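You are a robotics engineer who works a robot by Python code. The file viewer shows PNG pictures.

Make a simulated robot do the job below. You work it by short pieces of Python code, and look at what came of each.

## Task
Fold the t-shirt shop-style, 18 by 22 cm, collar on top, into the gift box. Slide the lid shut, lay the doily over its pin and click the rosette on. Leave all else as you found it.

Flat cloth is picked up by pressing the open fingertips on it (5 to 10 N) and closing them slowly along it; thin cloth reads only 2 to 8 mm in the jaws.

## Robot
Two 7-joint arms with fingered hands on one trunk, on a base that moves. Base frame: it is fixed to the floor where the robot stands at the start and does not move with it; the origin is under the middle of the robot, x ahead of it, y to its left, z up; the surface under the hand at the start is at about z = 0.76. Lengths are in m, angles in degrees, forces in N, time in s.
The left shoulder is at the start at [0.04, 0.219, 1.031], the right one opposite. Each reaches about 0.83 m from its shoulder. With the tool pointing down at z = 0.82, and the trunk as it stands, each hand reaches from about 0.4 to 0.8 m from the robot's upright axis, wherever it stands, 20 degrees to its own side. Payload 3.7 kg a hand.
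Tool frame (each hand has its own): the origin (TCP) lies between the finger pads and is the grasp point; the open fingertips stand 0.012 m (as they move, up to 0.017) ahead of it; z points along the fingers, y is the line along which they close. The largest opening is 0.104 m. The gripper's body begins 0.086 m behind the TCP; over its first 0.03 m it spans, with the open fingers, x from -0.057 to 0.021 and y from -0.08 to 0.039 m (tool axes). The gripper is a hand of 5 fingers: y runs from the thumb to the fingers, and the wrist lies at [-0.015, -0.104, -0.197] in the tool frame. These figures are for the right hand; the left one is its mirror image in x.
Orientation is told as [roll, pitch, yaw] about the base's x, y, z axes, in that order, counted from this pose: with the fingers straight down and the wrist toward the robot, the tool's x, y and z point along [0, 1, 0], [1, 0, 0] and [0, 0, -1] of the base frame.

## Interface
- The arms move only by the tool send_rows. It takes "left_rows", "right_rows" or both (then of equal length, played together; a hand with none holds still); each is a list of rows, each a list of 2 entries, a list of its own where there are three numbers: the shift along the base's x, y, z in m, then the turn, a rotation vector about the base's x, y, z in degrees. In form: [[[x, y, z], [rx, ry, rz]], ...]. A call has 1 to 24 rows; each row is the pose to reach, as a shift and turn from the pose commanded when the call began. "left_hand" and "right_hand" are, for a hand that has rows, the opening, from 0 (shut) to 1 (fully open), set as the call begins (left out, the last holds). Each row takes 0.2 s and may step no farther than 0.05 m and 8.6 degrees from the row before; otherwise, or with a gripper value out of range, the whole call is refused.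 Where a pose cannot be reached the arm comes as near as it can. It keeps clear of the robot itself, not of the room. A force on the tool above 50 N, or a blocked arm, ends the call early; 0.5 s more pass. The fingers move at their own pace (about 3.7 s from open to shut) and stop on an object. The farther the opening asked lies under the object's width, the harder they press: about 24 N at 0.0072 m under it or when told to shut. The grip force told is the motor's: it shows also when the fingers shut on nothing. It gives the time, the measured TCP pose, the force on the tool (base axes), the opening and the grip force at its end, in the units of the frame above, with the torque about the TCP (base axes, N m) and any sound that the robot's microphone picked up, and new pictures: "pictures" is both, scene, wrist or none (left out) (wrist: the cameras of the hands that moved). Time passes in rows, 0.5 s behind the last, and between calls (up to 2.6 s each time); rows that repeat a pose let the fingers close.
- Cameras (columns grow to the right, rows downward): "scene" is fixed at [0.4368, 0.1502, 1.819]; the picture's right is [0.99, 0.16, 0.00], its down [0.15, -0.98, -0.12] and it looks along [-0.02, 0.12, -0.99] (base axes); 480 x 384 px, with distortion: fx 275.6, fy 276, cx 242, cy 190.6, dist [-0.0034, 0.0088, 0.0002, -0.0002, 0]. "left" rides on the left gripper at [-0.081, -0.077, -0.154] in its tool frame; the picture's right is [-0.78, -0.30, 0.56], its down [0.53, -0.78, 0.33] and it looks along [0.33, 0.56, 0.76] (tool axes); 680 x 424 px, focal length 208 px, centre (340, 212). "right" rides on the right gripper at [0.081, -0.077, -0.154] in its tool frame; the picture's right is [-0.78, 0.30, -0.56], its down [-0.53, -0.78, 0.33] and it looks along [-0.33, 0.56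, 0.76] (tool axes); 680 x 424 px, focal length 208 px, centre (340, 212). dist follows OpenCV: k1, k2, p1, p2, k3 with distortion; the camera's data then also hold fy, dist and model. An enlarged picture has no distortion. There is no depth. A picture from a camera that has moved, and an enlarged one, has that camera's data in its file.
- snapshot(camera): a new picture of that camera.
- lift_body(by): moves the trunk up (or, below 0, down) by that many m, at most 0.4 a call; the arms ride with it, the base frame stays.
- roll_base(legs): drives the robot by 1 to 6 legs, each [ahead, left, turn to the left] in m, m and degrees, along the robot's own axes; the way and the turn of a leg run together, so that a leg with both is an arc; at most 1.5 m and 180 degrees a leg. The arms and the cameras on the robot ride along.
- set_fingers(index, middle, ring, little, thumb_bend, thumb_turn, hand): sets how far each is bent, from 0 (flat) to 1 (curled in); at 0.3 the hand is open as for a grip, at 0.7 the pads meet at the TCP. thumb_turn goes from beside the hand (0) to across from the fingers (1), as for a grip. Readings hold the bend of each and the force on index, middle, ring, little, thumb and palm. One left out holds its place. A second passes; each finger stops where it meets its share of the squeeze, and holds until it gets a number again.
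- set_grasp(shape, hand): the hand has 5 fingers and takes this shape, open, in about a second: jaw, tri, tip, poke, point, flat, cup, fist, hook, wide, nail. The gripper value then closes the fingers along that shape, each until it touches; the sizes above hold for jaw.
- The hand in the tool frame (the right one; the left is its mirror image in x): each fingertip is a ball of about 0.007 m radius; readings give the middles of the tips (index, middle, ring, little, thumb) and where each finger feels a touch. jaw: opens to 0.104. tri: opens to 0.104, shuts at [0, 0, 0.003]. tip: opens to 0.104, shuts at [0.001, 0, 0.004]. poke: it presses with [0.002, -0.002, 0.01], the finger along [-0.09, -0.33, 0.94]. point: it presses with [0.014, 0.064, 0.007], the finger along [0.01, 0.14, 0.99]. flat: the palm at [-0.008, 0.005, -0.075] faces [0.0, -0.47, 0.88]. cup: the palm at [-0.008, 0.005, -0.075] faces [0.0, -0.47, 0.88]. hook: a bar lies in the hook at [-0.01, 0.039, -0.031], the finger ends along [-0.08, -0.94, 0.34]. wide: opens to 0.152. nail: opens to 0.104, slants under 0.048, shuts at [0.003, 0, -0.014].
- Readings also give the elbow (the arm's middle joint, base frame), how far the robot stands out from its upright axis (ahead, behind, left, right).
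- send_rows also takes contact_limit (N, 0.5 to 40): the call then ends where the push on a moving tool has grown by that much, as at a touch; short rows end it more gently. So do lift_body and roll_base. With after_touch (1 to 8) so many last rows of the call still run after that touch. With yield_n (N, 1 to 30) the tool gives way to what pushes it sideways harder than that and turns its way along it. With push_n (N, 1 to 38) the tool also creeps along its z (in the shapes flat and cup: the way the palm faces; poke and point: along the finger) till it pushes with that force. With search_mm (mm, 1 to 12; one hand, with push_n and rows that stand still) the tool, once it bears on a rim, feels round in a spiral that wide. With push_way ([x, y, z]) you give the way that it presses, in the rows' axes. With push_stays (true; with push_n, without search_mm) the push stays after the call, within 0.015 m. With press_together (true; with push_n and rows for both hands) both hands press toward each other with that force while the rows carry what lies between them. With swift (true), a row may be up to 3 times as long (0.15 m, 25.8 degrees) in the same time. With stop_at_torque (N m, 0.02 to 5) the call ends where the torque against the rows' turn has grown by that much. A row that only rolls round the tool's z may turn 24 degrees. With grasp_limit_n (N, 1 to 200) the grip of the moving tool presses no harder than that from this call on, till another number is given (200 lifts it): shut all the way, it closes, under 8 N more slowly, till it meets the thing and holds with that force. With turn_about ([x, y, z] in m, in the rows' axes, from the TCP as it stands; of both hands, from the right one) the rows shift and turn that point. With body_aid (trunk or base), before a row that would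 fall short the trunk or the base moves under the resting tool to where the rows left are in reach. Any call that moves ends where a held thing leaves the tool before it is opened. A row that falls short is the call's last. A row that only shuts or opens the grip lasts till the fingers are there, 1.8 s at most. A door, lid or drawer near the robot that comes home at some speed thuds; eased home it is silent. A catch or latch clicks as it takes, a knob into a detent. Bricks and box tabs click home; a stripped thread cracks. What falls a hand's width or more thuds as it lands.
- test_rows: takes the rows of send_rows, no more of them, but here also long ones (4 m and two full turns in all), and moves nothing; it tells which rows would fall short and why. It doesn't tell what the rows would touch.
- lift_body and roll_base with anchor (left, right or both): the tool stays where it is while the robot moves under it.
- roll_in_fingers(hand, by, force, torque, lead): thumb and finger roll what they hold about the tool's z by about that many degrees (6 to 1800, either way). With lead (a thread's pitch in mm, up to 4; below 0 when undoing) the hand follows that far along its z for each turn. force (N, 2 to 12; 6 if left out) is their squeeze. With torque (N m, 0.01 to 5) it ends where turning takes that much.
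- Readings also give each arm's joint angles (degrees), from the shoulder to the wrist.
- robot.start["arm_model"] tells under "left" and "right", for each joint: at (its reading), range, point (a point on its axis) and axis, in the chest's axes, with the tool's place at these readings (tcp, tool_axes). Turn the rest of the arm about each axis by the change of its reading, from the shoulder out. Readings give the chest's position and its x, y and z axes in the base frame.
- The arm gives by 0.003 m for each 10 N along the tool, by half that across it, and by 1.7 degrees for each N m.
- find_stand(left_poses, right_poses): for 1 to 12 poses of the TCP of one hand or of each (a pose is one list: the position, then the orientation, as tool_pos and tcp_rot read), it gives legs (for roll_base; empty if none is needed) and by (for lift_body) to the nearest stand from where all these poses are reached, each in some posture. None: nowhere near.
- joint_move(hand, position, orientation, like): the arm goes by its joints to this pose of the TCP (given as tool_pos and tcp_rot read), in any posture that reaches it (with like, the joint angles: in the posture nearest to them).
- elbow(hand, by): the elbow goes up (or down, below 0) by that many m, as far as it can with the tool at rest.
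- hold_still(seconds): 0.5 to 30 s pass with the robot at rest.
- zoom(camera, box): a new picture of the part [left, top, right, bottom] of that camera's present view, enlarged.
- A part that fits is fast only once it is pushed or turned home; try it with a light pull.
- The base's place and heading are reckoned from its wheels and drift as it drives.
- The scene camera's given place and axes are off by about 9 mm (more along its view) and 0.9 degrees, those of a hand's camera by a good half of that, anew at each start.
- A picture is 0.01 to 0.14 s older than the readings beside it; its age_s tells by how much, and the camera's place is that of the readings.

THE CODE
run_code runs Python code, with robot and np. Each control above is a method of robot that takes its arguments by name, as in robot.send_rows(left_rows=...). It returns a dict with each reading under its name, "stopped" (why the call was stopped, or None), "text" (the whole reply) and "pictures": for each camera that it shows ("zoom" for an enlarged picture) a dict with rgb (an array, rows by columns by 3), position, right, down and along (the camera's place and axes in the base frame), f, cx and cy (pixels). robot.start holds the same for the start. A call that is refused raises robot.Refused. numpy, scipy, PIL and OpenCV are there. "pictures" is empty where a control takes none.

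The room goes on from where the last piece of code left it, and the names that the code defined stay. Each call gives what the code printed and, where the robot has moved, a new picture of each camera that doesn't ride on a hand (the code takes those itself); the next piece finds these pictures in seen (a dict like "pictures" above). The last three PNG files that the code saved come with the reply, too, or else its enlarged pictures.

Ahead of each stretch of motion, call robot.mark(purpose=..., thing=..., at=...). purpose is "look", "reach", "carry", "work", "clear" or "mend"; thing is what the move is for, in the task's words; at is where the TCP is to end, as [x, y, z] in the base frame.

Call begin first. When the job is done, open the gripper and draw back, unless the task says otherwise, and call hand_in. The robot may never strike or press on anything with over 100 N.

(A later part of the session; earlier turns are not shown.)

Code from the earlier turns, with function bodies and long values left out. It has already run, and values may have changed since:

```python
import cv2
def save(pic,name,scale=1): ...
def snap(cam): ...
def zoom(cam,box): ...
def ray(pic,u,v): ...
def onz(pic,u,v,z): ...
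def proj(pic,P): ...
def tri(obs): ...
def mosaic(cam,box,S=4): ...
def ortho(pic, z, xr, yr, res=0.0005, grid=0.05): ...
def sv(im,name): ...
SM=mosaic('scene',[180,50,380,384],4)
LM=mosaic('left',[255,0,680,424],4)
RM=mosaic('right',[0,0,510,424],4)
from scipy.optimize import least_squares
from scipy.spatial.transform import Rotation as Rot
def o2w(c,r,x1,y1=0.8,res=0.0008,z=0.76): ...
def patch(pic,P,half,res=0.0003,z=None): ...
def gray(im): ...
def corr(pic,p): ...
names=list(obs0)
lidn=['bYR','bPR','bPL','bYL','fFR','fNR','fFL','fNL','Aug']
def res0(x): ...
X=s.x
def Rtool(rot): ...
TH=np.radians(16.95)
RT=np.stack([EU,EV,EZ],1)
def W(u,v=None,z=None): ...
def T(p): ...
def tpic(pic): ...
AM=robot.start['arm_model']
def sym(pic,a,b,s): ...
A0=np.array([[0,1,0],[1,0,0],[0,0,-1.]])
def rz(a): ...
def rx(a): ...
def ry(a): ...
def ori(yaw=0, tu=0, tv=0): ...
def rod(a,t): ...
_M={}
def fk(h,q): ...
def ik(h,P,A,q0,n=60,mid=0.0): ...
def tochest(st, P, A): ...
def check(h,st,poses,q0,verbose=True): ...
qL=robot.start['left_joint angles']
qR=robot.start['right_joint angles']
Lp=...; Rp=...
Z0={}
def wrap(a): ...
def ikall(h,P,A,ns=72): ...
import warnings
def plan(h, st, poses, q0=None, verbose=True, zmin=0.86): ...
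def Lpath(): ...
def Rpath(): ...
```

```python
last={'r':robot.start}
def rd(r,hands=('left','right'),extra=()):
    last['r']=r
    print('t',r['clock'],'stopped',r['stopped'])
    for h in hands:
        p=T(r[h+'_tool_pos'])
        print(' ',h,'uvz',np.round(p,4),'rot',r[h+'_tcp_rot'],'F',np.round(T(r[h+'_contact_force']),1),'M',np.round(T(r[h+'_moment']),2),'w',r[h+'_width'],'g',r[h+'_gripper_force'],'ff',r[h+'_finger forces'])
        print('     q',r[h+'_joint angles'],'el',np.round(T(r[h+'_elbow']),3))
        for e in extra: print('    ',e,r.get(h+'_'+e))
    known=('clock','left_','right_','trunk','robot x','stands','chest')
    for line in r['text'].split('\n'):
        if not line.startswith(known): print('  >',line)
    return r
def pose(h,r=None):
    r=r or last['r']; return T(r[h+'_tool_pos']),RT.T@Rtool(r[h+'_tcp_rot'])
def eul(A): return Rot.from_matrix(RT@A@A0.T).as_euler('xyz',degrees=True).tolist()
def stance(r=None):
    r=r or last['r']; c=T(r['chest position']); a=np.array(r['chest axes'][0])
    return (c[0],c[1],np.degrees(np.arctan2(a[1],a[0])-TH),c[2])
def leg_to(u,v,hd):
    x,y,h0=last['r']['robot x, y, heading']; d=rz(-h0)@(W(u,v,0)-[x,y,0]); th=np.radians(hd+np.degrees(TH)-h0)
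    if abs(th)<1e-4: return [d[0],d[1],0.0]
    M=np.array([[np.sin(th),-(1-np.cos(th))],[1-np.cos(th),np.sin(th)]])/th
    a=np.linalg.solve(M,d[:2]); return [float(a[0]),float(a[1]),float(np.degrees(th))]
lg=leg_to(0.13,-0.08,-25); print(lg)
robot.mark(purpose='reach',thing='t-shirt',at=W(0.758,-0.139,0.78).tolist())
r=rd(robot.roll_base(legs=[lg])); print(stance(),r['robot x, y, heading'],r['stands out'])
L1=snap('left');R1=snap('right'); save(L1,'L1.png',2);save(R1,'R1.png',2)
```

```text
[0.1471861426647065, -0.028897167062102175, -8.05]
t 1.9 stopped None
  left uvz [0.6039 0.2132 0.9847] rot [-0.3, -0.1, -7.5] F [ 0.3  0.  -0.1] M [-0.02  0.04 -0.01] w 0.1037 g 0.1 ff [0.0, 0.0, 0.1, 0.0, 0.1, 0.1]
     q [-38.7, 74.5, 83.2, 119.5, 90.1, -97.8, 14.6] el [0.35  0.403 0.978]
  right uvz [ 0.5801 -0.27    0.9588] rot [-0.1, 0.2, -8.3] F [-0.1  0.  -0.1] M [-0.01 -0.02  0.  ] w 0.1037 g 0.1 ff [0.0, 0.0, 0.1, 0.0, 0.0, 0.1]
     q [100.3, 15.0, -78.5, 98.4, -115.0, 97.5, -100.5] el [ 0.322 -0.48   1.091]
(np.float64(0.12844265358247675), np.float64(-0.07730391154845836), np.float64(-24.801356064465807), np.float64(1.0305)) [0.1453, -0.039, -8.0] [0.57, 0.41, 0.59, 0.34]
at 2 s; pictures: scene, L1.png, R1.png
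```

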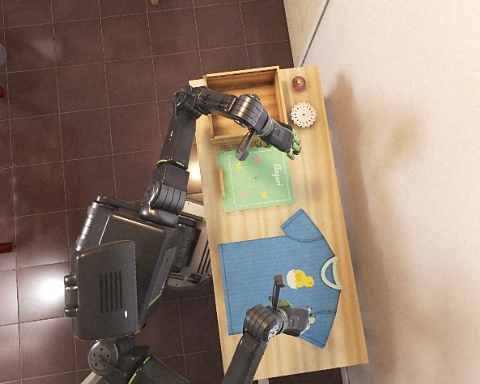

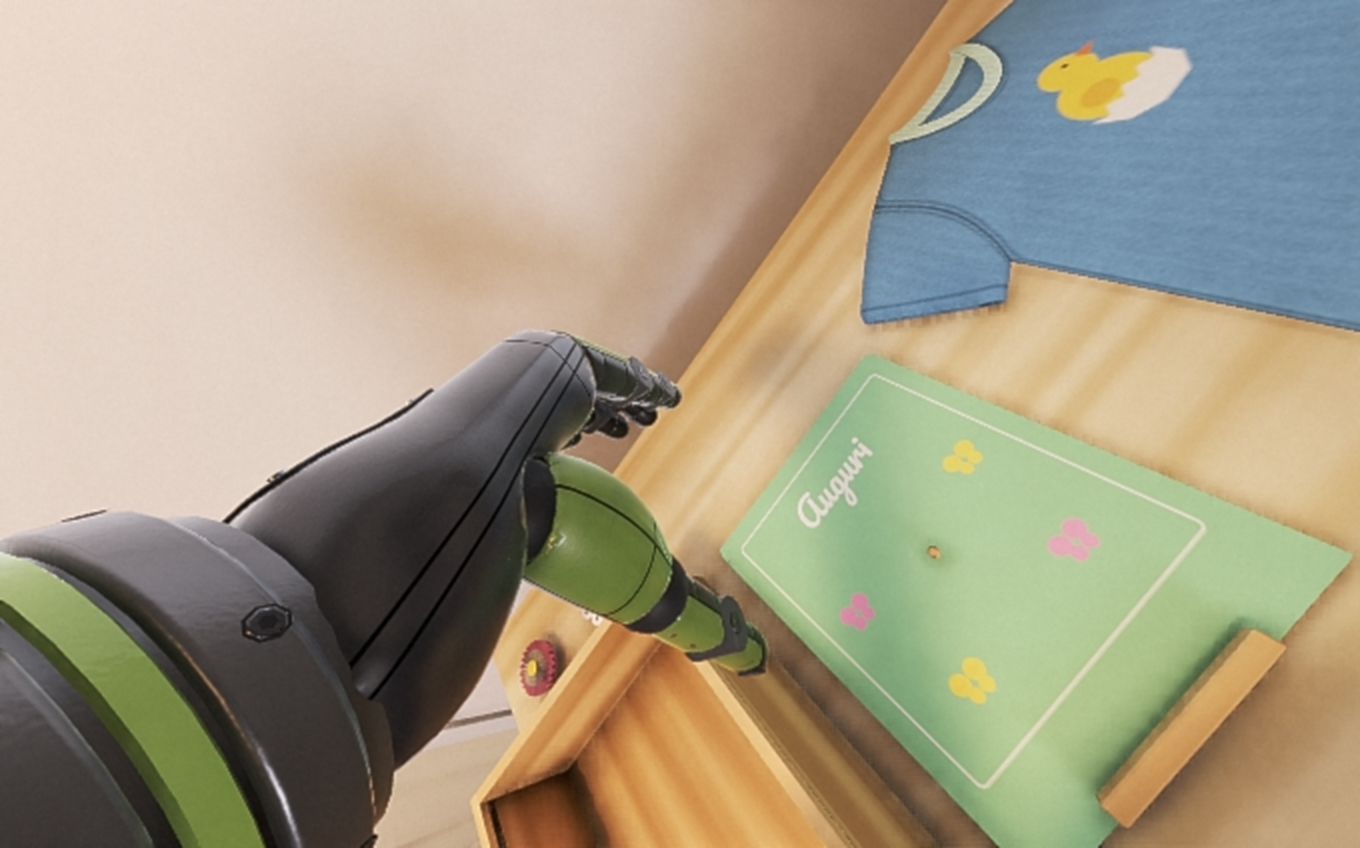

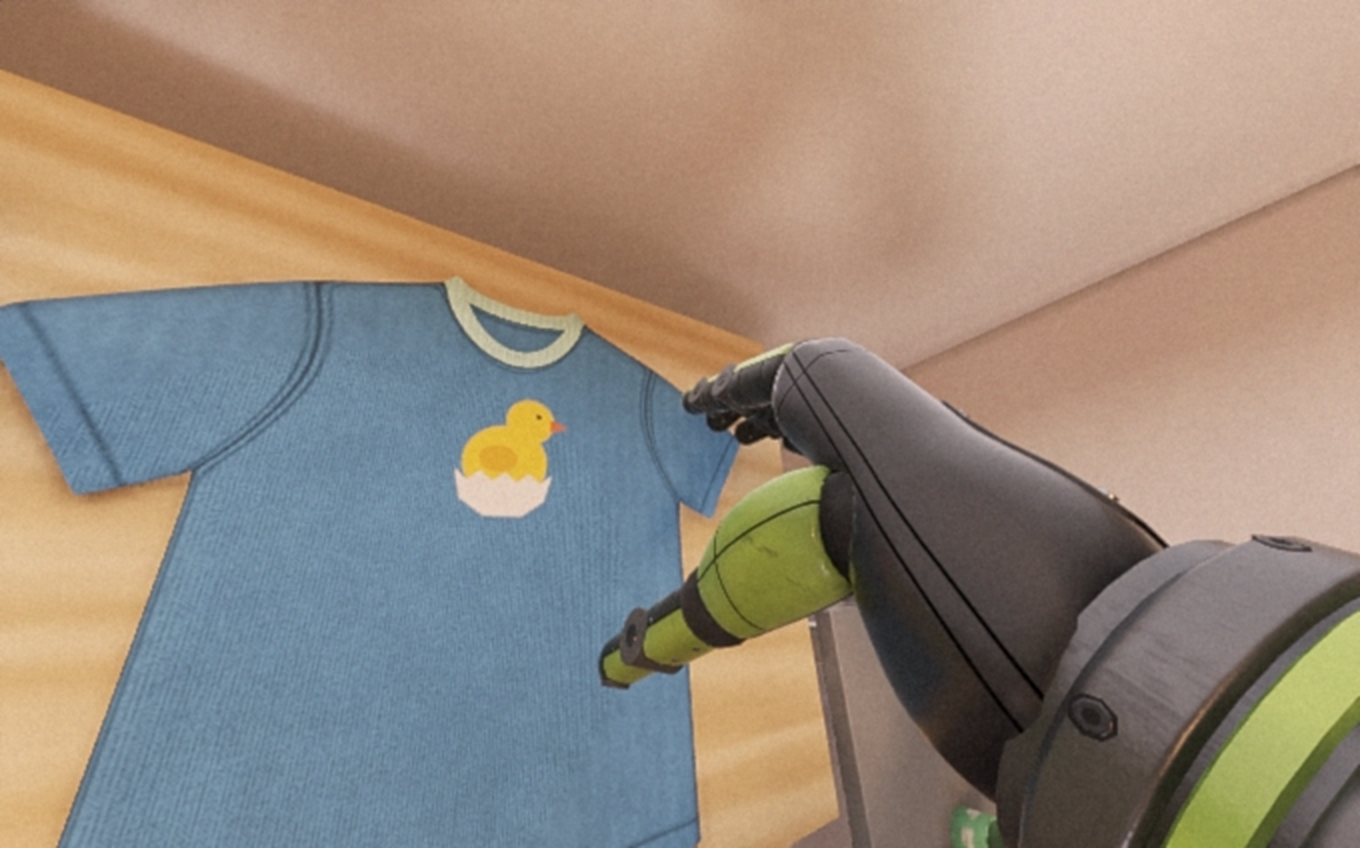

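```python
LM1=mosaic('left',[170,0,680,424],4); RM1=mosaic('right',[0,106,510,424],4); r1=last['r']
a=zoom('left',[220,290,333,360]); save(a,'za.png',2); ZROS1=a
def ease(n):
    t=np.arange(1,n+1)/n; return 0.5*t+0.5*(3*t*t-2*t**3)
from scipy.interpolate import PchipInterpolator
def mkpath(P0,A0_,wps,n,knots=None,e=True):
    # wps: list of (P,A) in table frame -> n poses on a smooth path
    Ps=np.array([P0]+[w[0] for w in wps],float); Rv=np.array([[0,0,0]]+[Rot.from_matrix(w[1]@A0_.T).as_rotvec() for w in wps])
    if knots is None:
        d=np.maximum(np.linalg.norm(np.diff(Ps,axis=0),axis=1),0.3*np.linalg.norm(np.diff(Rv,axis=0),axis=1))+1e-6; knots=np.r_[0,np.cumsum(d)]/d.sum()
    s=ease(n) if e else np.arange(1,n+1)/n
    P=PchipInterpolator(knots,Ps)(s); R=PchipInterpolator(knots,Rv)(s)
    return [(p,Rot.from_rotvec(r).as_matrix()@A0_) for p,r in zip(P,R)]
def torows(P0,A0_,path):
    return [[(RT@(p-P0)).round(5).tolist(),np.degrees(RT@Rot.from_matrix(a@A0_.T).as_rotvec()).round(3).tolist()] for p,a in path]
def rows(h,wps,n,knots=None,e=True,start=None):
    P0,A_=start or pose(h); return torows(P0,A_,mkpath(P0,A_,wps,n,knots,e))
def steps(rw):
    p=np.array([[0,0,0]]+[x[0] for x in rw]); R=Rot.from_rotvec([[0,0,0]]+[x[1] for x in rw],degrees=True)
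    return np.linalg.norm(np.diff(p,axis=0),axis=1).max().round(3),np.degrees((R[1:]*R[:-1].inv()).magnitude()).max().round(1)
lr=rows('left',[((0.74,-0.05,0.92),ori(-70)),((0.758,-0.139,0.83),ori(-80))],14)
rr=rows('right',[((0.42,-0.16,0.90),ori(60)),((0.382,-0.139,0.83),ori(85))],18)
print(steps(lr),steps(rr))
print(robot.test_rows(left_rows=lr)['text']); print(robot.test_rows(right_rows=rr)['text'])
```

```text
(np.float64(0.037), np.float64(5.7)) (np.float64(0.019), np.float64(7.6))
every row is in reach
left fingertips at the last pose, as now bent (base frame): [[0.785, 0.033, 0.828], [0.801, 0.04, 0.827], [0.816, 0.046, 0.831], [0.828, 0.056, 0.85], [0.738, 0.14, 0.829]]
right hand would fall short: row 15, 16, 17, 18 (row 15: joint 7 at its end (1 is at the shoulder); short by 0.011 m and 4.0 degrees; another posture of the arm reaches the last pose; with body_aid the robot looks for a place from which the rows are in reach)
right fingertips at the last pose, as now bent (base frame): [[0.386, 0.033, 0.828], [0.403, 0.038, 0.827], [0.42, 0.041, 0.831], [0.435, 0.042, 0.85], [0.417, -0.08, 0.829]]
at 2 s; pictures: scene, za.png
```

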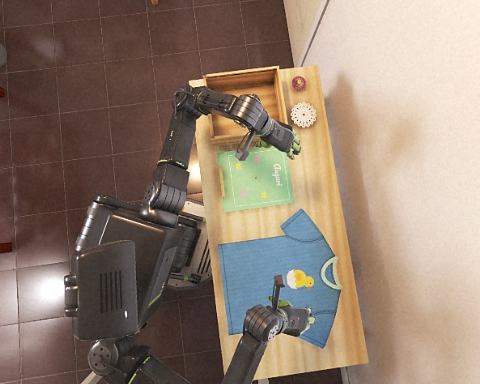

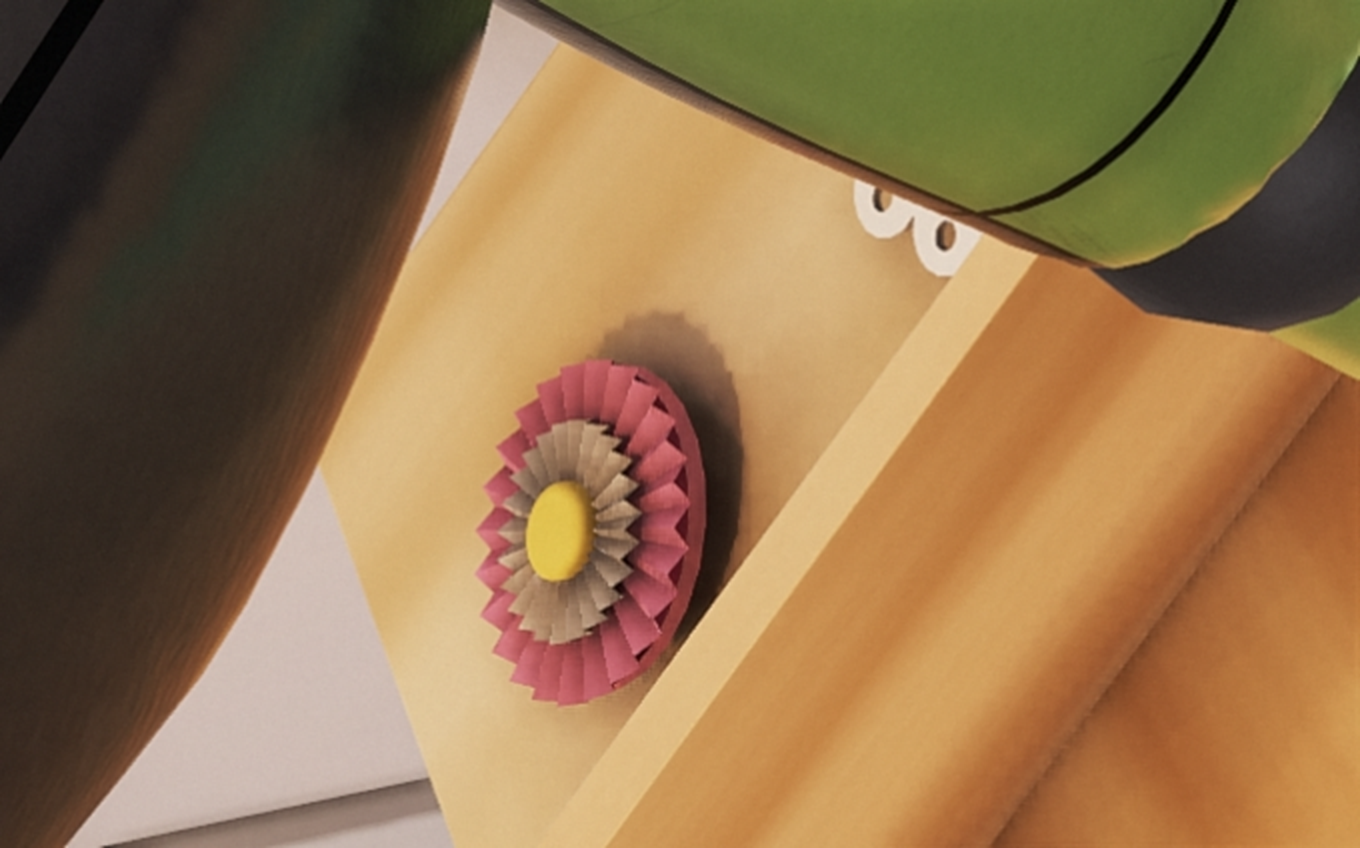

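```python
st=stance()
tot,Qs=plan('right',st,[((0.385,-0.145,0.90),ori(85))]+Rpath(),verbose=True)
q0=np.array(last['r']['right_joint angles']); qRg=Qs[0]
def toT(st,p): return rz(st[2])@p+[st[0],st[1],st[3]]
for s_ in np.linspace(0,1,9):
    P,A,pts,_=fk('right',q0+(qRg-q0)*s_); print(np.round(toT(st,P),2),'cam',np.round(toT(st,P+A@[0.081,-0.077,-0.154]),2),'ch',np.round(P,2))
P0,A_=pose('left')
full=[((0.74,-0.05,0.92),ori(-70))]+Lpath()
print(robot.test_rows(left_rows=torows(P0,A_,[(np.array(p),a) for p,a in full]))['text'])
tot,QsL=plan('left',st,mkpath(P0,A_,[((0.74,-0.05,0.92),ori(-70)),((0.758,-0.139,0.83),ori(-80))],10),q0=last['r']['left_joint angles'])
```

```text
r [ 0.385 -0.145  0.9  ] [ 82  22 -68 122 100 -73 -10] mg 21 el [ 0.3  -0.51  1.  ] wr_ch [ 0.31 -0.05  0.07]
r [ 0.382 -0.139  0.84 ] [ 77  23 -76 124  92 -67 -11] mg 19 el [ 0.29 -0.51  0.97] wr_ch [ 0.31 -0.04  0.01]
r [ 0.382 -0.139  0.78 ] [ 73  24 -84 123  84 -61 -14] mg 20 el [ 0.28 -0.52  0.94] wr_ch [ 0.31 -0.04 -0.05]
r [ 0.382 -0.11   0.95 ] [ 88  18 -66 120 105 -70  -6] mg 23 el [ 0.32 -0.49  1.03] wr_ch [ 0.3  -0.03  0.11]
r [ 0.382 -0.05   1.15 ] [107   5 -51  97 120 -74  -2] mg 28 el [ 0.34 -0.43  1.14] wr_ch [ 0.29 -0.01  0.28]
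r [ 0.382 -0.16   1.06 ] [ 92  21 -50 111 120 -81  -9] mg 32 el [ 0.3  -0.51  1.06] wr_ch [ 0.33 -0.09  0.21]
r [ 0.382 -0.26   0.96 ] [ 80  36 -52 118 115 -89 -23] mg 25 el [ 0.24 -0.56  1.  ] wr_ch [ 0.36 -0.15  0.13]
r [ 0.382 -0.08   0.8  ] [ 84  -5 -87 112  82 -83   6] mg 18 el [ 0.37 -0.38  1.  ] wr_ch [ 0.24  0.1  -0.01]
[ 0.58 -0.27  0.96] cam [ 0.54 -0.17  1.11] ch [ 0.49  0.01 -0.07]
[ 0.52 -0.14  0.96] cam [ 0.52 -0.14  1.15] ch [ 0.38  0.11 -0.07]
[ 0.46 -0.05  1.03] cam [ 0.52 -0.16  1.17] ch [0.29 0.17 0.  ]
[ 0.45 -0.02  1.14] cam [ 0.54 -0.18  1.16] ch [0.26 0.19 0.11]
[ 0.5  -0.04  1.2 ] cam [ 0.54 -0.2   1.11] ch [0.32 0.19 0.17]
[ 0.56 -0.08  1.17] cam [ 0.5  -0.21  1.05] ch [0.39 0.18 0.14]
[ 0.58 -0.1   1.08] cam [ 0.43 -0.2   1.01] ch [0.42 0.17 0.05]
[ 0.52 -0.12  0.96] cam [ 0.36 -0.2   1.02] ch [ 0.37  0.13 -0.07]
[ 0.39 -0.15  0.9 ] cam [ 0.3  -0.21  1.05] ch [ 0.26  0.05 -0.13]
left hand would fall short: row 3, 7, 8 (row 3: joint 1, 2 at its end (1 is at the shoulder); short by 0.021 m and 0.0 degrees; another posture of the arm reaches the last pose; with body_aid the robot looks for a place from which the rows are in reach)
left fingertips at the last pose, as now bent (base frame): [[0.766, 0.095, 0.828], [0.782, 0.101, 0.826], [0.797, 0.11, 0.829], [0.807, 0.128, 0.842], [0.723, 0.188, 0.77]]
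l [0.622 0.186 0.984] [-13  76  58 117  88 -99  12] mg 16 el [0.38 0.39 0.97] wr_ch [0.23 0.47 0.15]
l [0.645 0.15  0.981] [  6  80  33 113  90 -93   9] mg 21 el [0.41 0.38 0.99] wr_ch [0.27 0.46 0.15]
l [0.67  0.109 0.974] [ 45  81 -11 109  92 -87   4] mg 27 el [0.43 0.36 1.01] wr_ch [0.32 0.45 0.14]
l [0.694 0.064 0.963] [ 65  73 -34 103  91 -85  -2] mg 29 el [0.47 0.33 1.  ] wr_ch [0.37 0.43 0.13]
l [0.716 0.019 0.949] [ 78  68 -52  96  94 -80  -8] mg 34 el [0.5  0.31 1.02] wr_ch [0.42 0.41 0.12]
l [ 0.732 -0.024  0.932] [ 85  62 -64  90  97 -75 -14] mg 39 el [0.52 0.28 1.02] wr_ch [0.46 0.38 0.1 ]
l [ 0.743 -0.062  0.913] [ 88  56 -72  84 100 -71 -20] mg 44 el [0.54 0.25 1.03] wr_ch [0.49 0.36 0.08]
l [ 0.751 -0.095  0.884] [ 89  51 -79  79 102 -66 -25] mg 48 el [0.55 0.23 1.03] wr_ch [0.52 0.34 0.05]
l [ 0.756 -0.121  0.854] [ 89  47 -84  75 105 -61 -30] mg 53 el [0.56 0.2  1.03] wr_ch [0.54 0.32 0.02]
l [ 0.758 -0.139  0.83 ] [ 86  44 -83  72 104 -60 -32] mg 54 el [0.56 0.19 1.02] wr_ch [ 0.55  0.3  -0.  ]
at 2 s; pictures: scene
```

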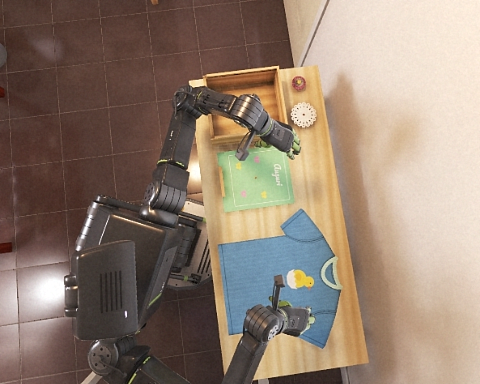

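```python
st2=(st[0],st[1],st[2],st[3]+0.07)
Rg=((0.39,-0.15,0.93),ori(80)); Lg=((0.73,-0.02,0.98),ori(-62))
_,Qs=plan('right',st2,[Rg]+Rpath()); qRg=Qs[0]
_,Qs=plan('left',st2,[Lg]+Lpath()); qLg=Qs[0]
def simj(h,st,q0,q1,n=9):
    sg=1 if h=='right' else -1
    for s_ in np.linspace(0,1,n):
        P,A,pts,_=fk(h,np.array(q0)+(np.array(q1)-q0)*s_); print(np.round(toT(st,P),2),'cam',np.round(toT(st,P+A@[sg*0.081,-0.077,-0.154]),2),'el',np.round(toT(st,pts[3]),2),'wr',np.round(toT(st,pts[5]),2))
simj('right',st2,last['r']['right_joint angles'],qRg); simj('left',st2,last['r']['left_joint angles'],qLg)
```

```text
r [ 0.39 -0.15  0.93] [ 85  26 -80 125  95 -62  -7] mg 19 el [ 0.29 -0.53  1.08] wr_ch [ 0.31 -0.05  0.03]
r [ 0.382 -0.139  0.84 ] [ 76  25 -89 123  85 -56 -14] mg 20 el [ 0.28 -0.52  1.03] wr_ch [ 0.31 -0.04 -0.06]
r [ 0.382 -0.139  0.78 ] [ 67  25 -92 119  77 -54 -18] mg 24 el [ 0.27 -0.51  0.99] wr_ch [ 0.31 -0.04 -0.12]
r [ 0.382 -0.11   0.95 ] [ 81  20 -74 123  96 -64  -8] mg 20 el [ 0.31 -0.5   1.06] wr_ch [ 0.3  -0.03  0.04]
r [ 0.382 -0.05   1.15 ] [ 98   7 -55 108 113 -69   0] mg 30 el [ 0.34 -0.45  1.16] wr_ch [ 0.29 -0.01  0.21]
r [ 0.382 -0.16   1.06 ] [ 82  23 -52 119 111 -78 -11] mg 24 el [ 0.29 -0.52  1.07] wr_ch [ 0.33 -0.09  0.14]
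r [ 0.382 -0.26   0.96 ] [ 68  37 -53 122 105 -86 -27] mg 21 el [ 0.22 -0.56  1.02] wr_ch [ 0.36 -0.15  0.06]
r [ 0.382 -0.08   0.8  ] [ 66  -4 -88 110  66 -89   0] mg 19 el [ 0.35 -0.38  0.97] wr_ch [ 0.24  0.1  -0.08]
l [ 0.73 -0.02  0.98] [ 94  66 -82  94  99 -65 -10] mg 49 el [0.51 0.3  1.12] wr_ch [0.45 0.38 0.08]
l [ 0.758 -0.139  0.84 ] [ 79  43 -82  70 102 -55 -35] mg 59 el [0.56 0.18 1.06] wr_ch [ 0.55  0.3  -0.06]
l [ 0.758 -0.139  0.78 ] [ 72  41 -82  66 102 -50 -40] mg 62 el [0.56 0.18 1.03] wr_ch [ 0.55  0.3  -0.12]
l [ 0.758 -0.11   0.95 ] [ 82  52 -73  76 110 -61 -37] mg 53 el [0.55 0.23 1.08] wr_ch [0.52 0.36 0.03]
l [ 0.758 -0.05   1.15 ] [ 93  58 -57  72 118 -73 -35] mg 41 el [0.53 0.26 1.12] wr_ch [0.47 0.44 0.18]
l [ 0.758 -0.16   1.06 ] [ 84  46 -59  77 104 -63 -29] mg 52 el [0.56 0.2  1.09] wr_ch [0.52 0.33 0.11]
l [ 0.758 -0.26   0.96 ] [ 75  29 -56  69  86 -59 -26] mg 52 el [0.57 0.11 1.04] wr_ch [0.57 0.23 0.02]
l [ 0.758 -0.08   0.8  ] [ 36  42 -25  67 110 -62 -68] mg 53 el [0.48 0.23 0.92] wr_ch [ 0.49  0.43 -0.18]
[ 0.58 -0.27  1.03] cam [ 0.54 -0.17  1.18] el [ 0.32 -0.48  1.16] wr [ 0.48 -0.24  1.23]
[ 0.52 -0.15  1.02] cam [ 0.52 -0.15  1.21] el [ 0.32 -0.49  1.15] wr [ 0.47 -0.24  1.21]
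[ 0.46 -0.06  1.07] cam [ 0.52 -0.16  1.22] el [ 0.32 -0.49  1.14] wr [ 0.46 -0.24  1.2 ]
[ 0.44 -0.02  1.16] cam [ 0.54 -0.18  1.21] el [ 0.31 -0.5   1.13] wr [ 0.45 -0.25  1.19]
[ 0.49 -0.04  1.22] cam [ 0.54 -0.21  1.15] el [ 0.31 -0.51  1.12] wr [ 0.44 -0.25  1.17]
[ 0.55 -0.07  1.2 ] cam [ 0.5  -0.21  1.09] el [ 0.3  -0.51  1.11] wr [ 0.43 -0.25  1.16]
[ 0.57 -0.1   1.11] cam [ 0.43 -0.21  1.05] el [ 0.3  -0.52  1.1 ] wr [ 0.41 -0.25  1.15]
[ 0.52 -0.12  1.  ] cam [ 0.35 -0.21  1.05] el [ 0.29 -0.52  1.09] wr [ 0.4  -0.25  1.14]
[ 0.39 -0.15  0.93] cam [ 0.3  -0.21  1.08] el [ 0.29 -0.53  1.08] wr [ 0.39 -0.26  1.13]
[0.6  0.21 1.06] cam [0.5  0.17 1.21] el [0.35 0.4  1.05] wr [0.51 0.27 1.25]
[0.62 0.18 1.03] cam [0.52 0.17 1.19] el [0.37 0.39 1.03] wr [0.55 0.27 1.23]
[0.64 0.15 1.02] cam [0.54 0.15 1.18] el [0.39 0.38 1.02] wr [0.58 0.25 1.2 ]
[0.66 0.1  1.  ] cam [0.56 0.13 1.17] el [0.42 0.36 1.01] wr [0.61 0.22 1.18]
[0.67 0.06 0.99] cam [0.58 0.1  1.16] el [0.44 0.35 1.02] wr [0.64 0.19 1.17]
[0.68 0.02 0.99] cam [0.59 0.07 1.15] el [0.47 0.33 1.03] wr [0.66 0.15 1.17]
[ 0.69 -0.01  0.98] cam [0.6  0.04 1.14] el [0.49 0.31 1.05] wr [0.67 0.12 1.17]
[ 0.71 -0.02  0.98] cam [0.61 0.02 1.14] el [0.5  0.3  1.08] wr [0.68 0.09 1.17]
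[ 0.73 -0.02  0.98] cam [0.62 0.01 1.13] el [0.51 0.3  1.12] wr [0.69 0.08 1.18]
at 2 s; pictures: none, as the robot has not moved
```

```python
robot.mark(purpose='reach',thing='t-shirt hem and shoulder',at=W(0.382,-0.139,0.78).tolist())
rd(robot.lift_body(by=0.07))
rd(robot.joint_move(hand='right',position=W(Rg[0]).tolist(),orientation=eul(Rg[1]),like=[float(a) for a in qRg]))
robot.mark(purpose='reach',thing='t-shirt shoulder',at=W(0.758,-0.139,0.78).tolist())
r=rd(robot.joint_move(hand='left',position=W(Lg[0]).tolist(),orientation=eul(Lg[1]),like=[float(a) for a in qLg]))
print(stance())
L2=snap('left');R2=snap('right'); save(L2,'L1.png',2);save(R2,'R1.png',2)
```

```text
t 3.3 stopped None
  left uvz [0.6038 0.2142 1.0539] rot [-0.3, -0.2, -7.6] F [ 0.3 -0.1  0. ] M [-0.    0.03 -0.01] w 0.1037 g 0.1 ff [0.0, 0.1, 0.0, 0.0, 0.0, 0.0]
     q [-38.5, 74.2, 83.0, 119.6, 90.0, -97.7, 14.4] el [0.348 0.403 1.048]
  right uvz [ 0.5801 -0.2689  1.0283] rot [-0.1, 0.2, -8.2] F [ 0.1 -0.1 -0.1] M [ 0.02 -0.01  0.  ] w 0.1037 g 0.1 ff [0.1, 0.1, 0.1, 0.0, 0.1, 0.1]
     q [100.0, 15.0, -78.5, 98.5, -115.2, 97.6, -100.5] el [ 0.322 -0.48   1.16 ]
t 9.1 stopped None
  left uvz [0.6035 0.2139 1.0545] rot [-0.4, -0.2, -7.5] F [0.3 0.  0.1] M [ 0.01  0.05 -0.01] w 0.1037 g 0.1 ff [0.1, 0.1, 0.0, 0.0, 0.0, 0.0]
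     q [-38.5, 74.5, 83.1, 119.4, 90.1, -97.8, 14.5] el [0.35  0.403 1.048]
  right uvz [ 0.3898 -0.1503  0.9301] rot [-0.1, 0.1, 96.8] F [-0.2  0.2  0. ] M [-0.02 -0.03 -0.01] w 0.1037 g 0.0 ff [0.0, 0.0, 0.0, 0.0, 0.0, 0.0]
     q [84.0, 26.1, -78.3, 125.1, 94.8, -63.7, -6.8] el [ 0.285 -0.528  1.075]
t 14.8 stopped None
  left uvz [ 0.73   -0.0198  0.9799] rot [0.1, 0.0, -45.0] F [-0.  -0.1  0.1] M [ 0.02 -0.02  0.02] w 0.1037 g 0.1 ff [0.1, 0.0, 0.1, 0.0, 0.1, 0.0]
     q [90.9, 65.6, -76.9, 94.4, 96.6, -67.1, -8.6] el [0.507 0.296 1.108]
  right uvz [ 0.3903 -0.1504  0.9299] rot [-0.1, 0.1, 96.8] F [0. 0. 0.] M [-0.   -0.01 -0.01] w 0.1037 g 0.0 ff [0.0, 0.0, 0.0, 0.0, 0.0, 0.0]
     q [84.5, 26.1, -78.8, 125.2, 94.8, -63.2, -6.6] el [ 0.285 -0.528  1.077]
(np.float64(0.12873781627812234), np.float64(-0.07770749423279855), np.float64(-24.78922220301364), np.float64(1.1008))
at 15 s; pictures: scene, L1.png, R1.png
```

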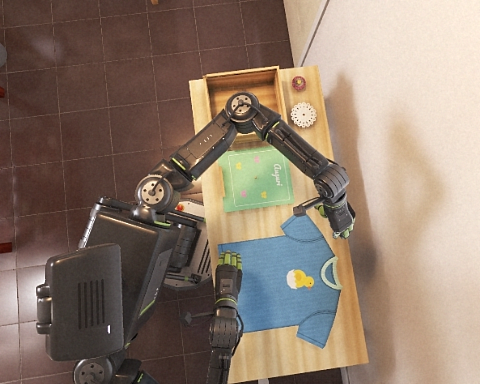

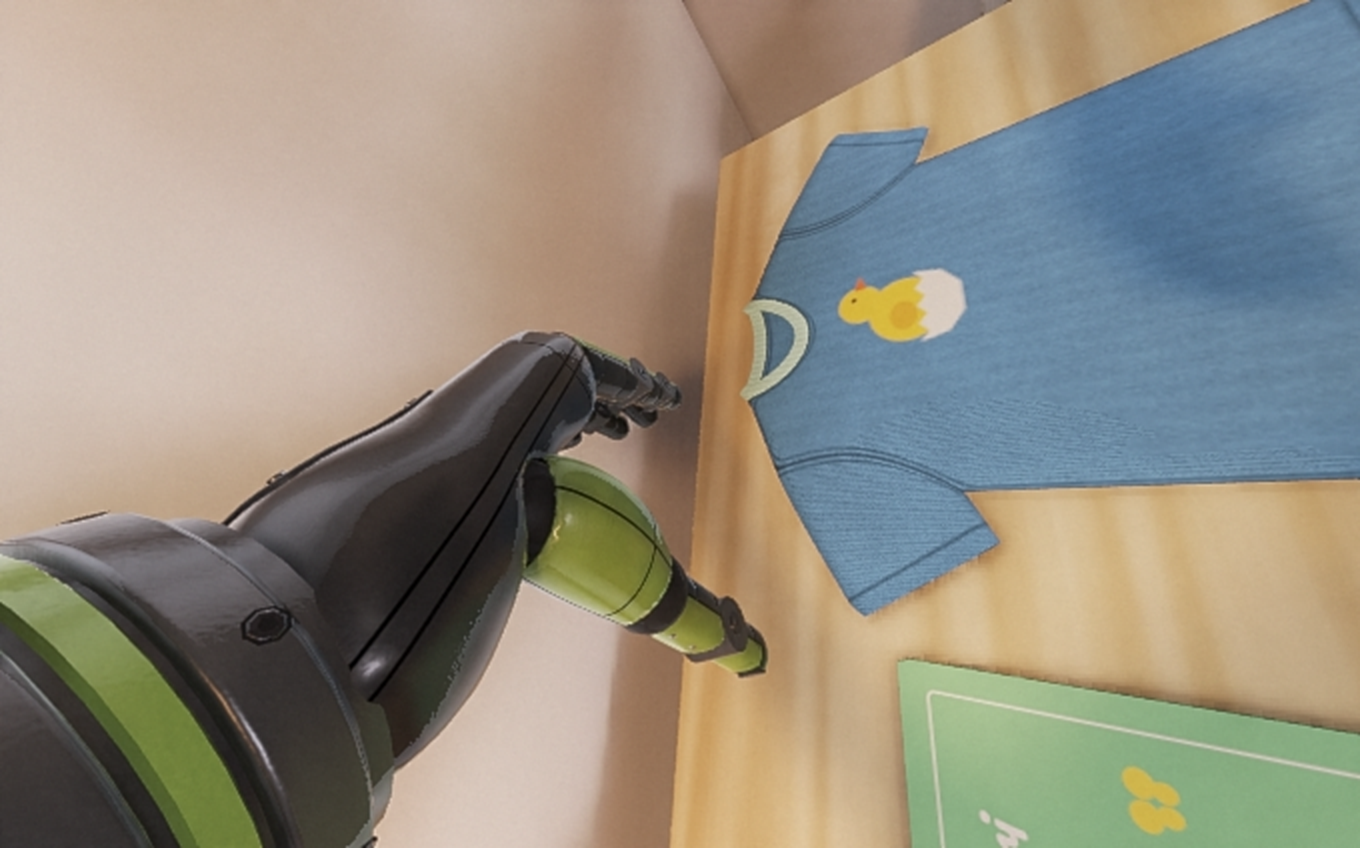

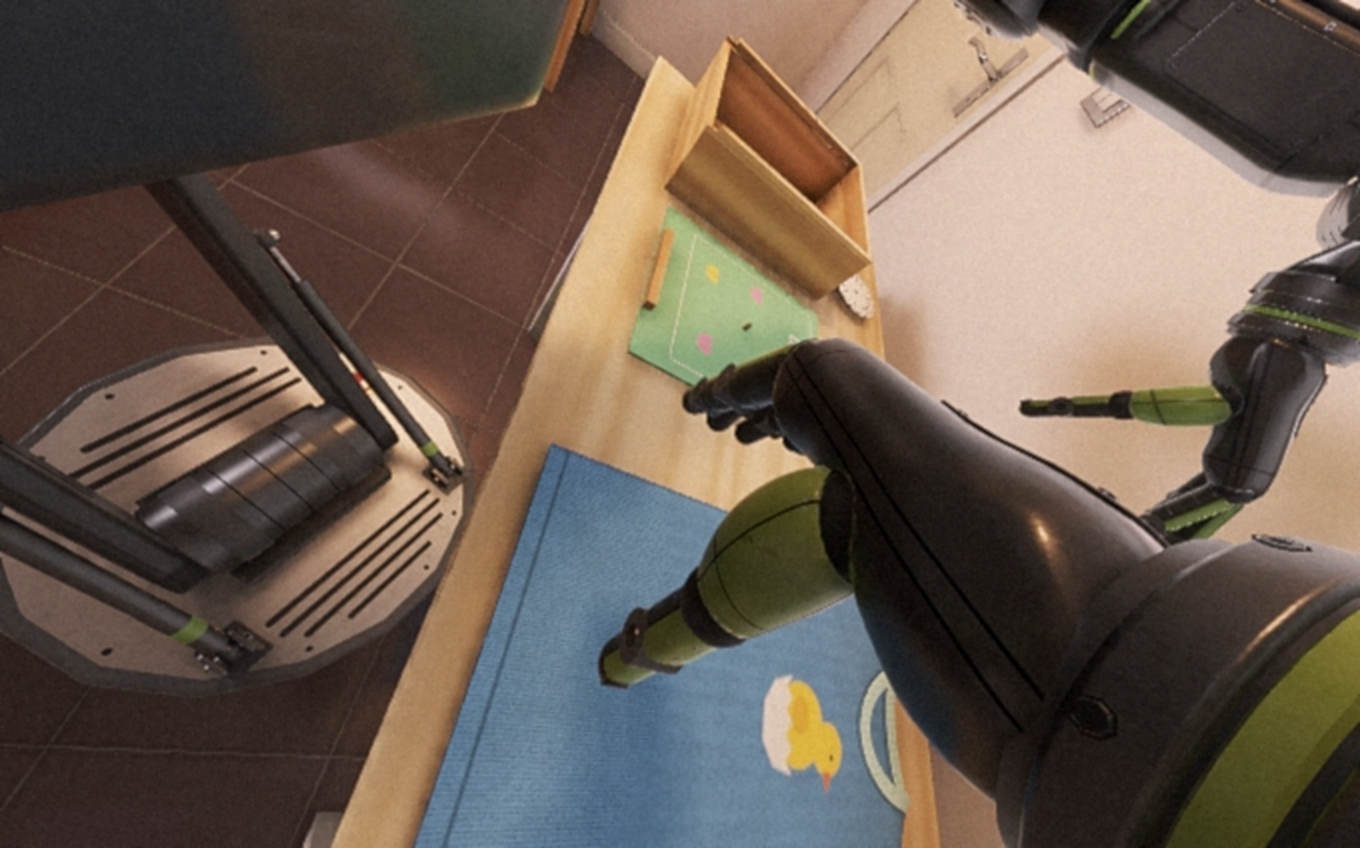

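```python
LM2=mosaic('left',[340,0,680,424],4); RM2=mosaic('right',[170,0,510,424],4); r2=last['r']
a=zoom('right',[372,115,485,185]); save(a,'za.png',2); ZDO2=a
# ---- general bundle adjustment in the table frame
views={}
def addview(name,pic,h,r,stn):
    views[name]=dict(pic=tpic(pic),h=h,stn=stn,pose=pose(h,r) if h else None,st=stance(r) if h else None)
addview('S',SM,None,None,0)
addview('L0',LM,'left',robot.start,0);addview('R0',RM,'right',robot.start,0)
addview('L1',LM1,'left',r1,1);addview('R1',RM1,'right',r1,1)
addview('L2',LM2,'left',r2,1);addview('R2',RM2,'right',r2,1)
PAR={'S':np.r_[RT.T@X[:3],RT.T@X[3:6]],'left':np.zeros(6),'right':np.zeros(6),'zl':np.array([0.779]),'zs':np.array([0.778])}
def vcam(name,par=None):
    par=par or PAR; V=views[name] if isinstance(name,str) else name; pic=V['pic']
    if V['h'] is None: return corr(pic,par['S'])
    P,A=V['pose']; he=par[V['h']]
    q=corr(pic,np.r_[A@he[:3],A@he[3:]])
    e=par.get('e_%s'%V.get('eid',name if isinstance(name,str) else ''))
    if e is not None:
        R=Rot.from_rotvec(e[3:]).as_matrix(); q=corr(q,np.r_[e[:3]+(R-np.eye(3))@(q['position']-P),e[3:]])
    d=par.get('d%d'%V['stn'])
    if d is not None:
        R=rod([0,0,1],d[2]); c=np.array([V['st'][0],V['st'][1],0])
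        q=corr(q,np.r_[np.array([d[0],d[1],0])+(R-np.eye(3))@(q['position']-c),0,0,d[2]])
    return q
LMK={}
for i,n in enumerate(names):
    if n in lidn+['egg','collar','shseam']: LMK[n]=('zl' if n in lidn else 'zs'); PAR['p_'+n]=T(np.r_[X[20+2*i:22+2*i],0])[:2]
for n,p in dict(head=(0.682,-0.25),hemL=(0.372,-0.075),hemR=(0.372,-0.383),shR=(0.745,-0.36),apL=(0.625,-0.07),apR=(0.625,-0.388)).items():
    LMK[n]='zs'; PAR['p_'+n]=np.array(p)
def lpos(n,par=None):
    par=par or PAR; z=LMK[n]
    return par['p_'+n] if z is None else np.r_[par['p_'+n],par[z][0]]
OBS={}
def matchall(vn,ref='S',srch=0.012,thr=0.7,only=None,verbose=True):
    cam=vcam(vn); rc=vcam(ref); out=[]
    for n in (only or LMK):
        if LMK[n] is None: continue
        P=lpos(n); uv=proj(cam,P); H,Wd=cam['rgb'].shape[:2]
        if not(20<uv[0]<Wd-20 and 20<uv[1]<H-20) or (P-cam['position'])@cam['along']<0.02: continue
        h=0.03 if n=='Aug' else 0.018; res=0.00025; k=int(round(srch/res))
        Tm=gray(patch(rc,P,h+srch,res))[k:-k,k:-k]; I=gray(patch(cam,P,h+srch,res))
        m=cv2.matchTemplate(I,Tm,cv2.TM_CCOEFF_NORMED); _,mx,_,loc=cv2.minMaxLoc(m)
        if mx<thr: OBS.pop((vn,n),None); continue
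        d=(np.array(loc)-k)*res
        OBS[(vn,n)]=proj(cam,P+[-d[1],-d[0],0]); OBS[(ref,n)]=OBS.get((ref,n),proj(rc,P)); out.append((n,round(mx,2),np.round(-d[::-1]*1000,1).tolist()))
    if verbose: print(vn,out)
EXTRA=[]
def solve(verbose=True):
    for vn,V in views.items():
        if V['h']:
            PAR.setdefault('e_%s'%V.get('eid',vn),np.zeros(6))
            if V['stn']>0: PAR.setdefault('d%d'%V['stn'],np.zeros(3))
    keys=list(PAR); sizes=[len(PAR[k]) for k in keys]; x0=np.concatenate([PAR[k] for k in keys]); off=np.r_[0,np.cumsum(sizes)]
    def un(x): return {k:x[off[i]:off[i+1]] for i,k in enumerate(keys)}
    def res(x):
        par=un(x); cams={vn:vcam(vn,par) for vn in views}; r=[]
        for (vn,n),uv in OBS.items():
            sg=1.0 if LMK[n]!='zs' else 2.0
            r+=list((proj(cams[vn],lpos(n,par))-uv)/sg*(850/max(cams[vn]['f'],850)))
        r+=list(par['S'][:3]/[0.005,0.005,0.009])+list(par['S'][3:]/np.radians(0.55))
        for h in('left','right'): r+=list(par[h][:3]/0.003)+list(par[h][3:]/np.radians(0.33))
        for k in keys:
            if k.startswith('e_'): r+=list(par[k][:3]/0.002)+list(par[k][3:]/np.radians(0.2))
            if k[0]=='d': r+=list(par[k]/[0.008,0.008,0.015])
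            if k.startswith('p_'): r+=list((par[k]-PAR[k])/0.2)
        r.append((par['zl'][0]-par['zs'][0])/0.002)
        for f in EXTRA: r+=list(np.atleast_1d(f(par)))
        return np.array(r)
    s=least_squares(res,x0,x_scale=0.01,loss='soft_l1',f_scale=2.0,max_nfev=25); PAR.update({k:v.copy() for k,v in un(s.x).items()})
    if verbose:
        print('cost',s.cost,len(OBS))
        for k in keys:
            if not k.startswith('p_'): print(k,np.round(PAR[k]*1000,1))
for vn in views:
    if vn!='S': matchall(vn)
solve()
```

```text
L0 [('bYR', 0.96, [2.0, -1.5]), ('bPR', 0.95, [1.5, -2.0]), ('bPL', 0.97, [1.0, -0.8]), ('bYL', 0.96, [1.0, -1.2]), ('fNR', 0.73, [1.5, -2.5]), ('fFL', 0.88, [1.0, 0.2]), ('fNL', 0.9, [0.5, -1.0]), ('Aug', 0.96, [1.8, -0.5]), ('shseam', 0.93, [4.0, -3.0])]
R0 [('bYR', 0.95, [-0.5, -1.0]), ('bPR', 0.95, [-0.8, -0.5]), ('fFR', 0.94, [-0.8, -1.8]), ('fNR', 0.96, [-1.0, -1.0]), ('Aug', 0.81, [-0.0, -1.0]), ('egg', 0.98, [-1.8, -1.2]), ('collar', 0.96, [-3.0, -1.2]), ('shseam', 0.93, [-3.5, -2.0]), ('hemR', 0.91, [-2.3, -0.2]), ('apL', 0.82, [-1.8, -1.5])]
L1 [('bYR', 0.95, [3.0, -2.8]), ('bPR', 0.95, [2.3, -3.5]), ('bPL', 0.96, [1.8, -2.3]), ('bYL', 0.94, [1.5, -2.8]), ('fFR', 0.89, [3.5, -2.3]), ('fNR', 0.9, [2.3, -4.0]), ('fFL', 0.91, [2.0, -1.2]), ('fNL', 0.78, [1.2, -2.8]), ('Aug', 0.96, [2.8, -2.0]), ('egg', 0.98, [6.0, -5.2]), ('collar', 0.96, [7.0, -4.5]), ('shseam', 0.96, [5.8, -3.0]), ('head', 0.99, [7.0, -5.5]), ('apL', 0.73, [3.8, -2.8])]
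R1 [('egg', 0.98, [3.0, -2.8]), ('collar', 0.98, [3.3, -2.5]), ('shseam', 0.95, [2.5, -2.5]), ('head', 0.99, [3.3, -2.8]), ('shR', 0.95, [1.8, -2.3]), ('apL', 0.85, [2.8, -2.3]), ('apR', 0.86, [2.8, -3.0])]
L2 [('fFR', 0.94, [4.2, 1.8]), ('egg', 0.97, [10.2, -0.0]), ('collar', 0.97, [11.0, 2.5]), ('shseam', 0.96, [8.5, 3.3]), ('head', 0.99, [11.5, 1.0]), ('shR', 0.75, [12.0, 1.5]), ('apL', 0.92, [7.0, 1.0])]
R2 [('collar', 0.81, [-0.0, -12.0])]
cost 11.676668232402545 65
S [  0.6  -3.    5.2 -15.8  -4.    5.6]
left [-0.8  2.2  0.7 -0.7  2.6  3.7]
right [ 0.4  2.6 -0.2 -6.3 -3.4 -4.3]
zl [777.3]
zs [775.9]
e_L0 [ 0.   0.3 -0.1  1.5 -0.   0.4]
e_R0 [-0.  -0.  -0.6 -1.  -0.7 -0.5]
e_L1 [-0.2  1.1 -0.5  0.8  0.1  4.2]
d1 [-2.3  3.3 -6.5]
e_R1 [ 0.3  0.4  0.1  0.2 -0.2  0.6]
e_L2 [-0.6 -2.5  0.2 -1.1  0.6 -7.3]
e_R2 [ 0.4  0.9  0.6  0.3 -0.8  1.1]
at 15 s; pictures: za.png
```

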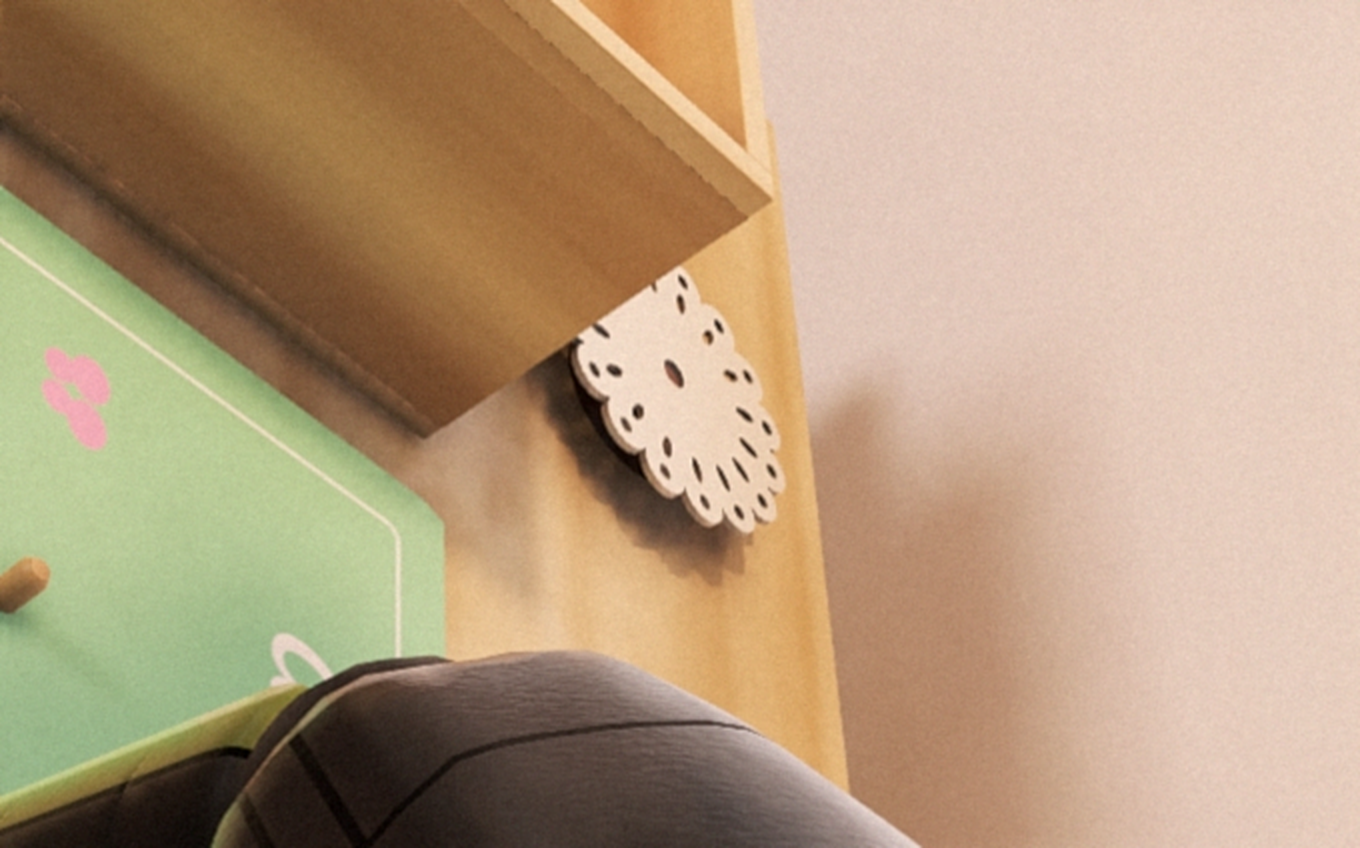

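```python
OBS.pop(('R2','collar'),None)
for vn in ('L2','R2'): matchall(vn,srch=0.025,thr=0.75)
solve()
matchall('R2',srch=0.01,thr=0.75)
sv(ortho(vcam('R2'),PAR['zs'][0],(0.3,0.87),(-0.45,0.3),0.0006),'o1.png')
sv(ortho(vcam('S'),PAR['zs'][0],(0.3,0.87),(-0.5,0.3),0.0006),'o2.png')
```

```text
L2 [('fFR', 0.96, [-0.2, -0.0]), ('egg', 0.98, [0.5, -0.2]), ('collar', 0.98, [0.8, -0.0]), ('shseam', 0.97, [0.5, 0.2]), ('head', 0.99, [0.8, -0.0]), ('shR', 0.95, [0.2, -0.0]), ('apL', 0.93, [0.2, -0.0]), ('apR', 0.8, [1.0, -0.2])]
R2 [('bPR', 0.97, [-4.2, 0.2]), ('bPL', 0.97, [-3.3, 3.0]), ('bYL', 0.96, [-4.5, 2.0]), ('fNR', 0.93, [-4.8, -1.2]), ('fFL', 0.83, [-1.0, 5.0]), ('fNL', 0.88, [-5.0, 2.8]), ('egg', 0.98, [-2.5, -2.5]), ('collar', 0.9, [-0.5, -2.8]), ('head', 0.99, [-1.5, -3.0])]
cost 15.577790211181078 74
S [  0.6  -4.    9.7 -16.6  -4.3   5.1]
left [-1.1  1.8  0.6 -0.1  2.5  3.6]
right [-2.2  4.2  0.4 -3.8 -1.9 -3.8]
zl [774.8]
zs [773.4]
e_L0 [ 0.1  0.6  0.2  1.5 -0.1  0. ]
e_R0 [-0.1 -0.2  0.2 -1.7 -1.5  0.1]
e_L1 [-1.   1.2 -0.3  1.   0.5  5.4]
d1 [-0.6  3.1 -8.2]
e_R1 [ 0.1  0.4  0.5 -0.3 -0.2  1.9]
e_L2 [-0.5 -3.9 -0.1 -1.3  0.4 -7.9]
e_R2 [ 1.4  1.6 -0.9 -1.4  1.3 -0.8]
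R2 [('bPR', 0.97, [-0.0, -0.0]), ('bPL', 0.97, [-0.0, 0.2]), ('bYL', 0.97, [-0.0, 0.2]), ('fNR', 0.94, [-0.0, -0.5]), ('fFL', 0.85, [0.2, 0.5]), ('fNL', 0.88, [-0.0, 0.2]), ('egg', 0.98, [-0.2, -0.0]), ('collar', 0.93, [0.2, -0.2]), ('head', 0.99, [-0.0, -0.0])]
at 15 s; pictures: o1.png, o2.png
```

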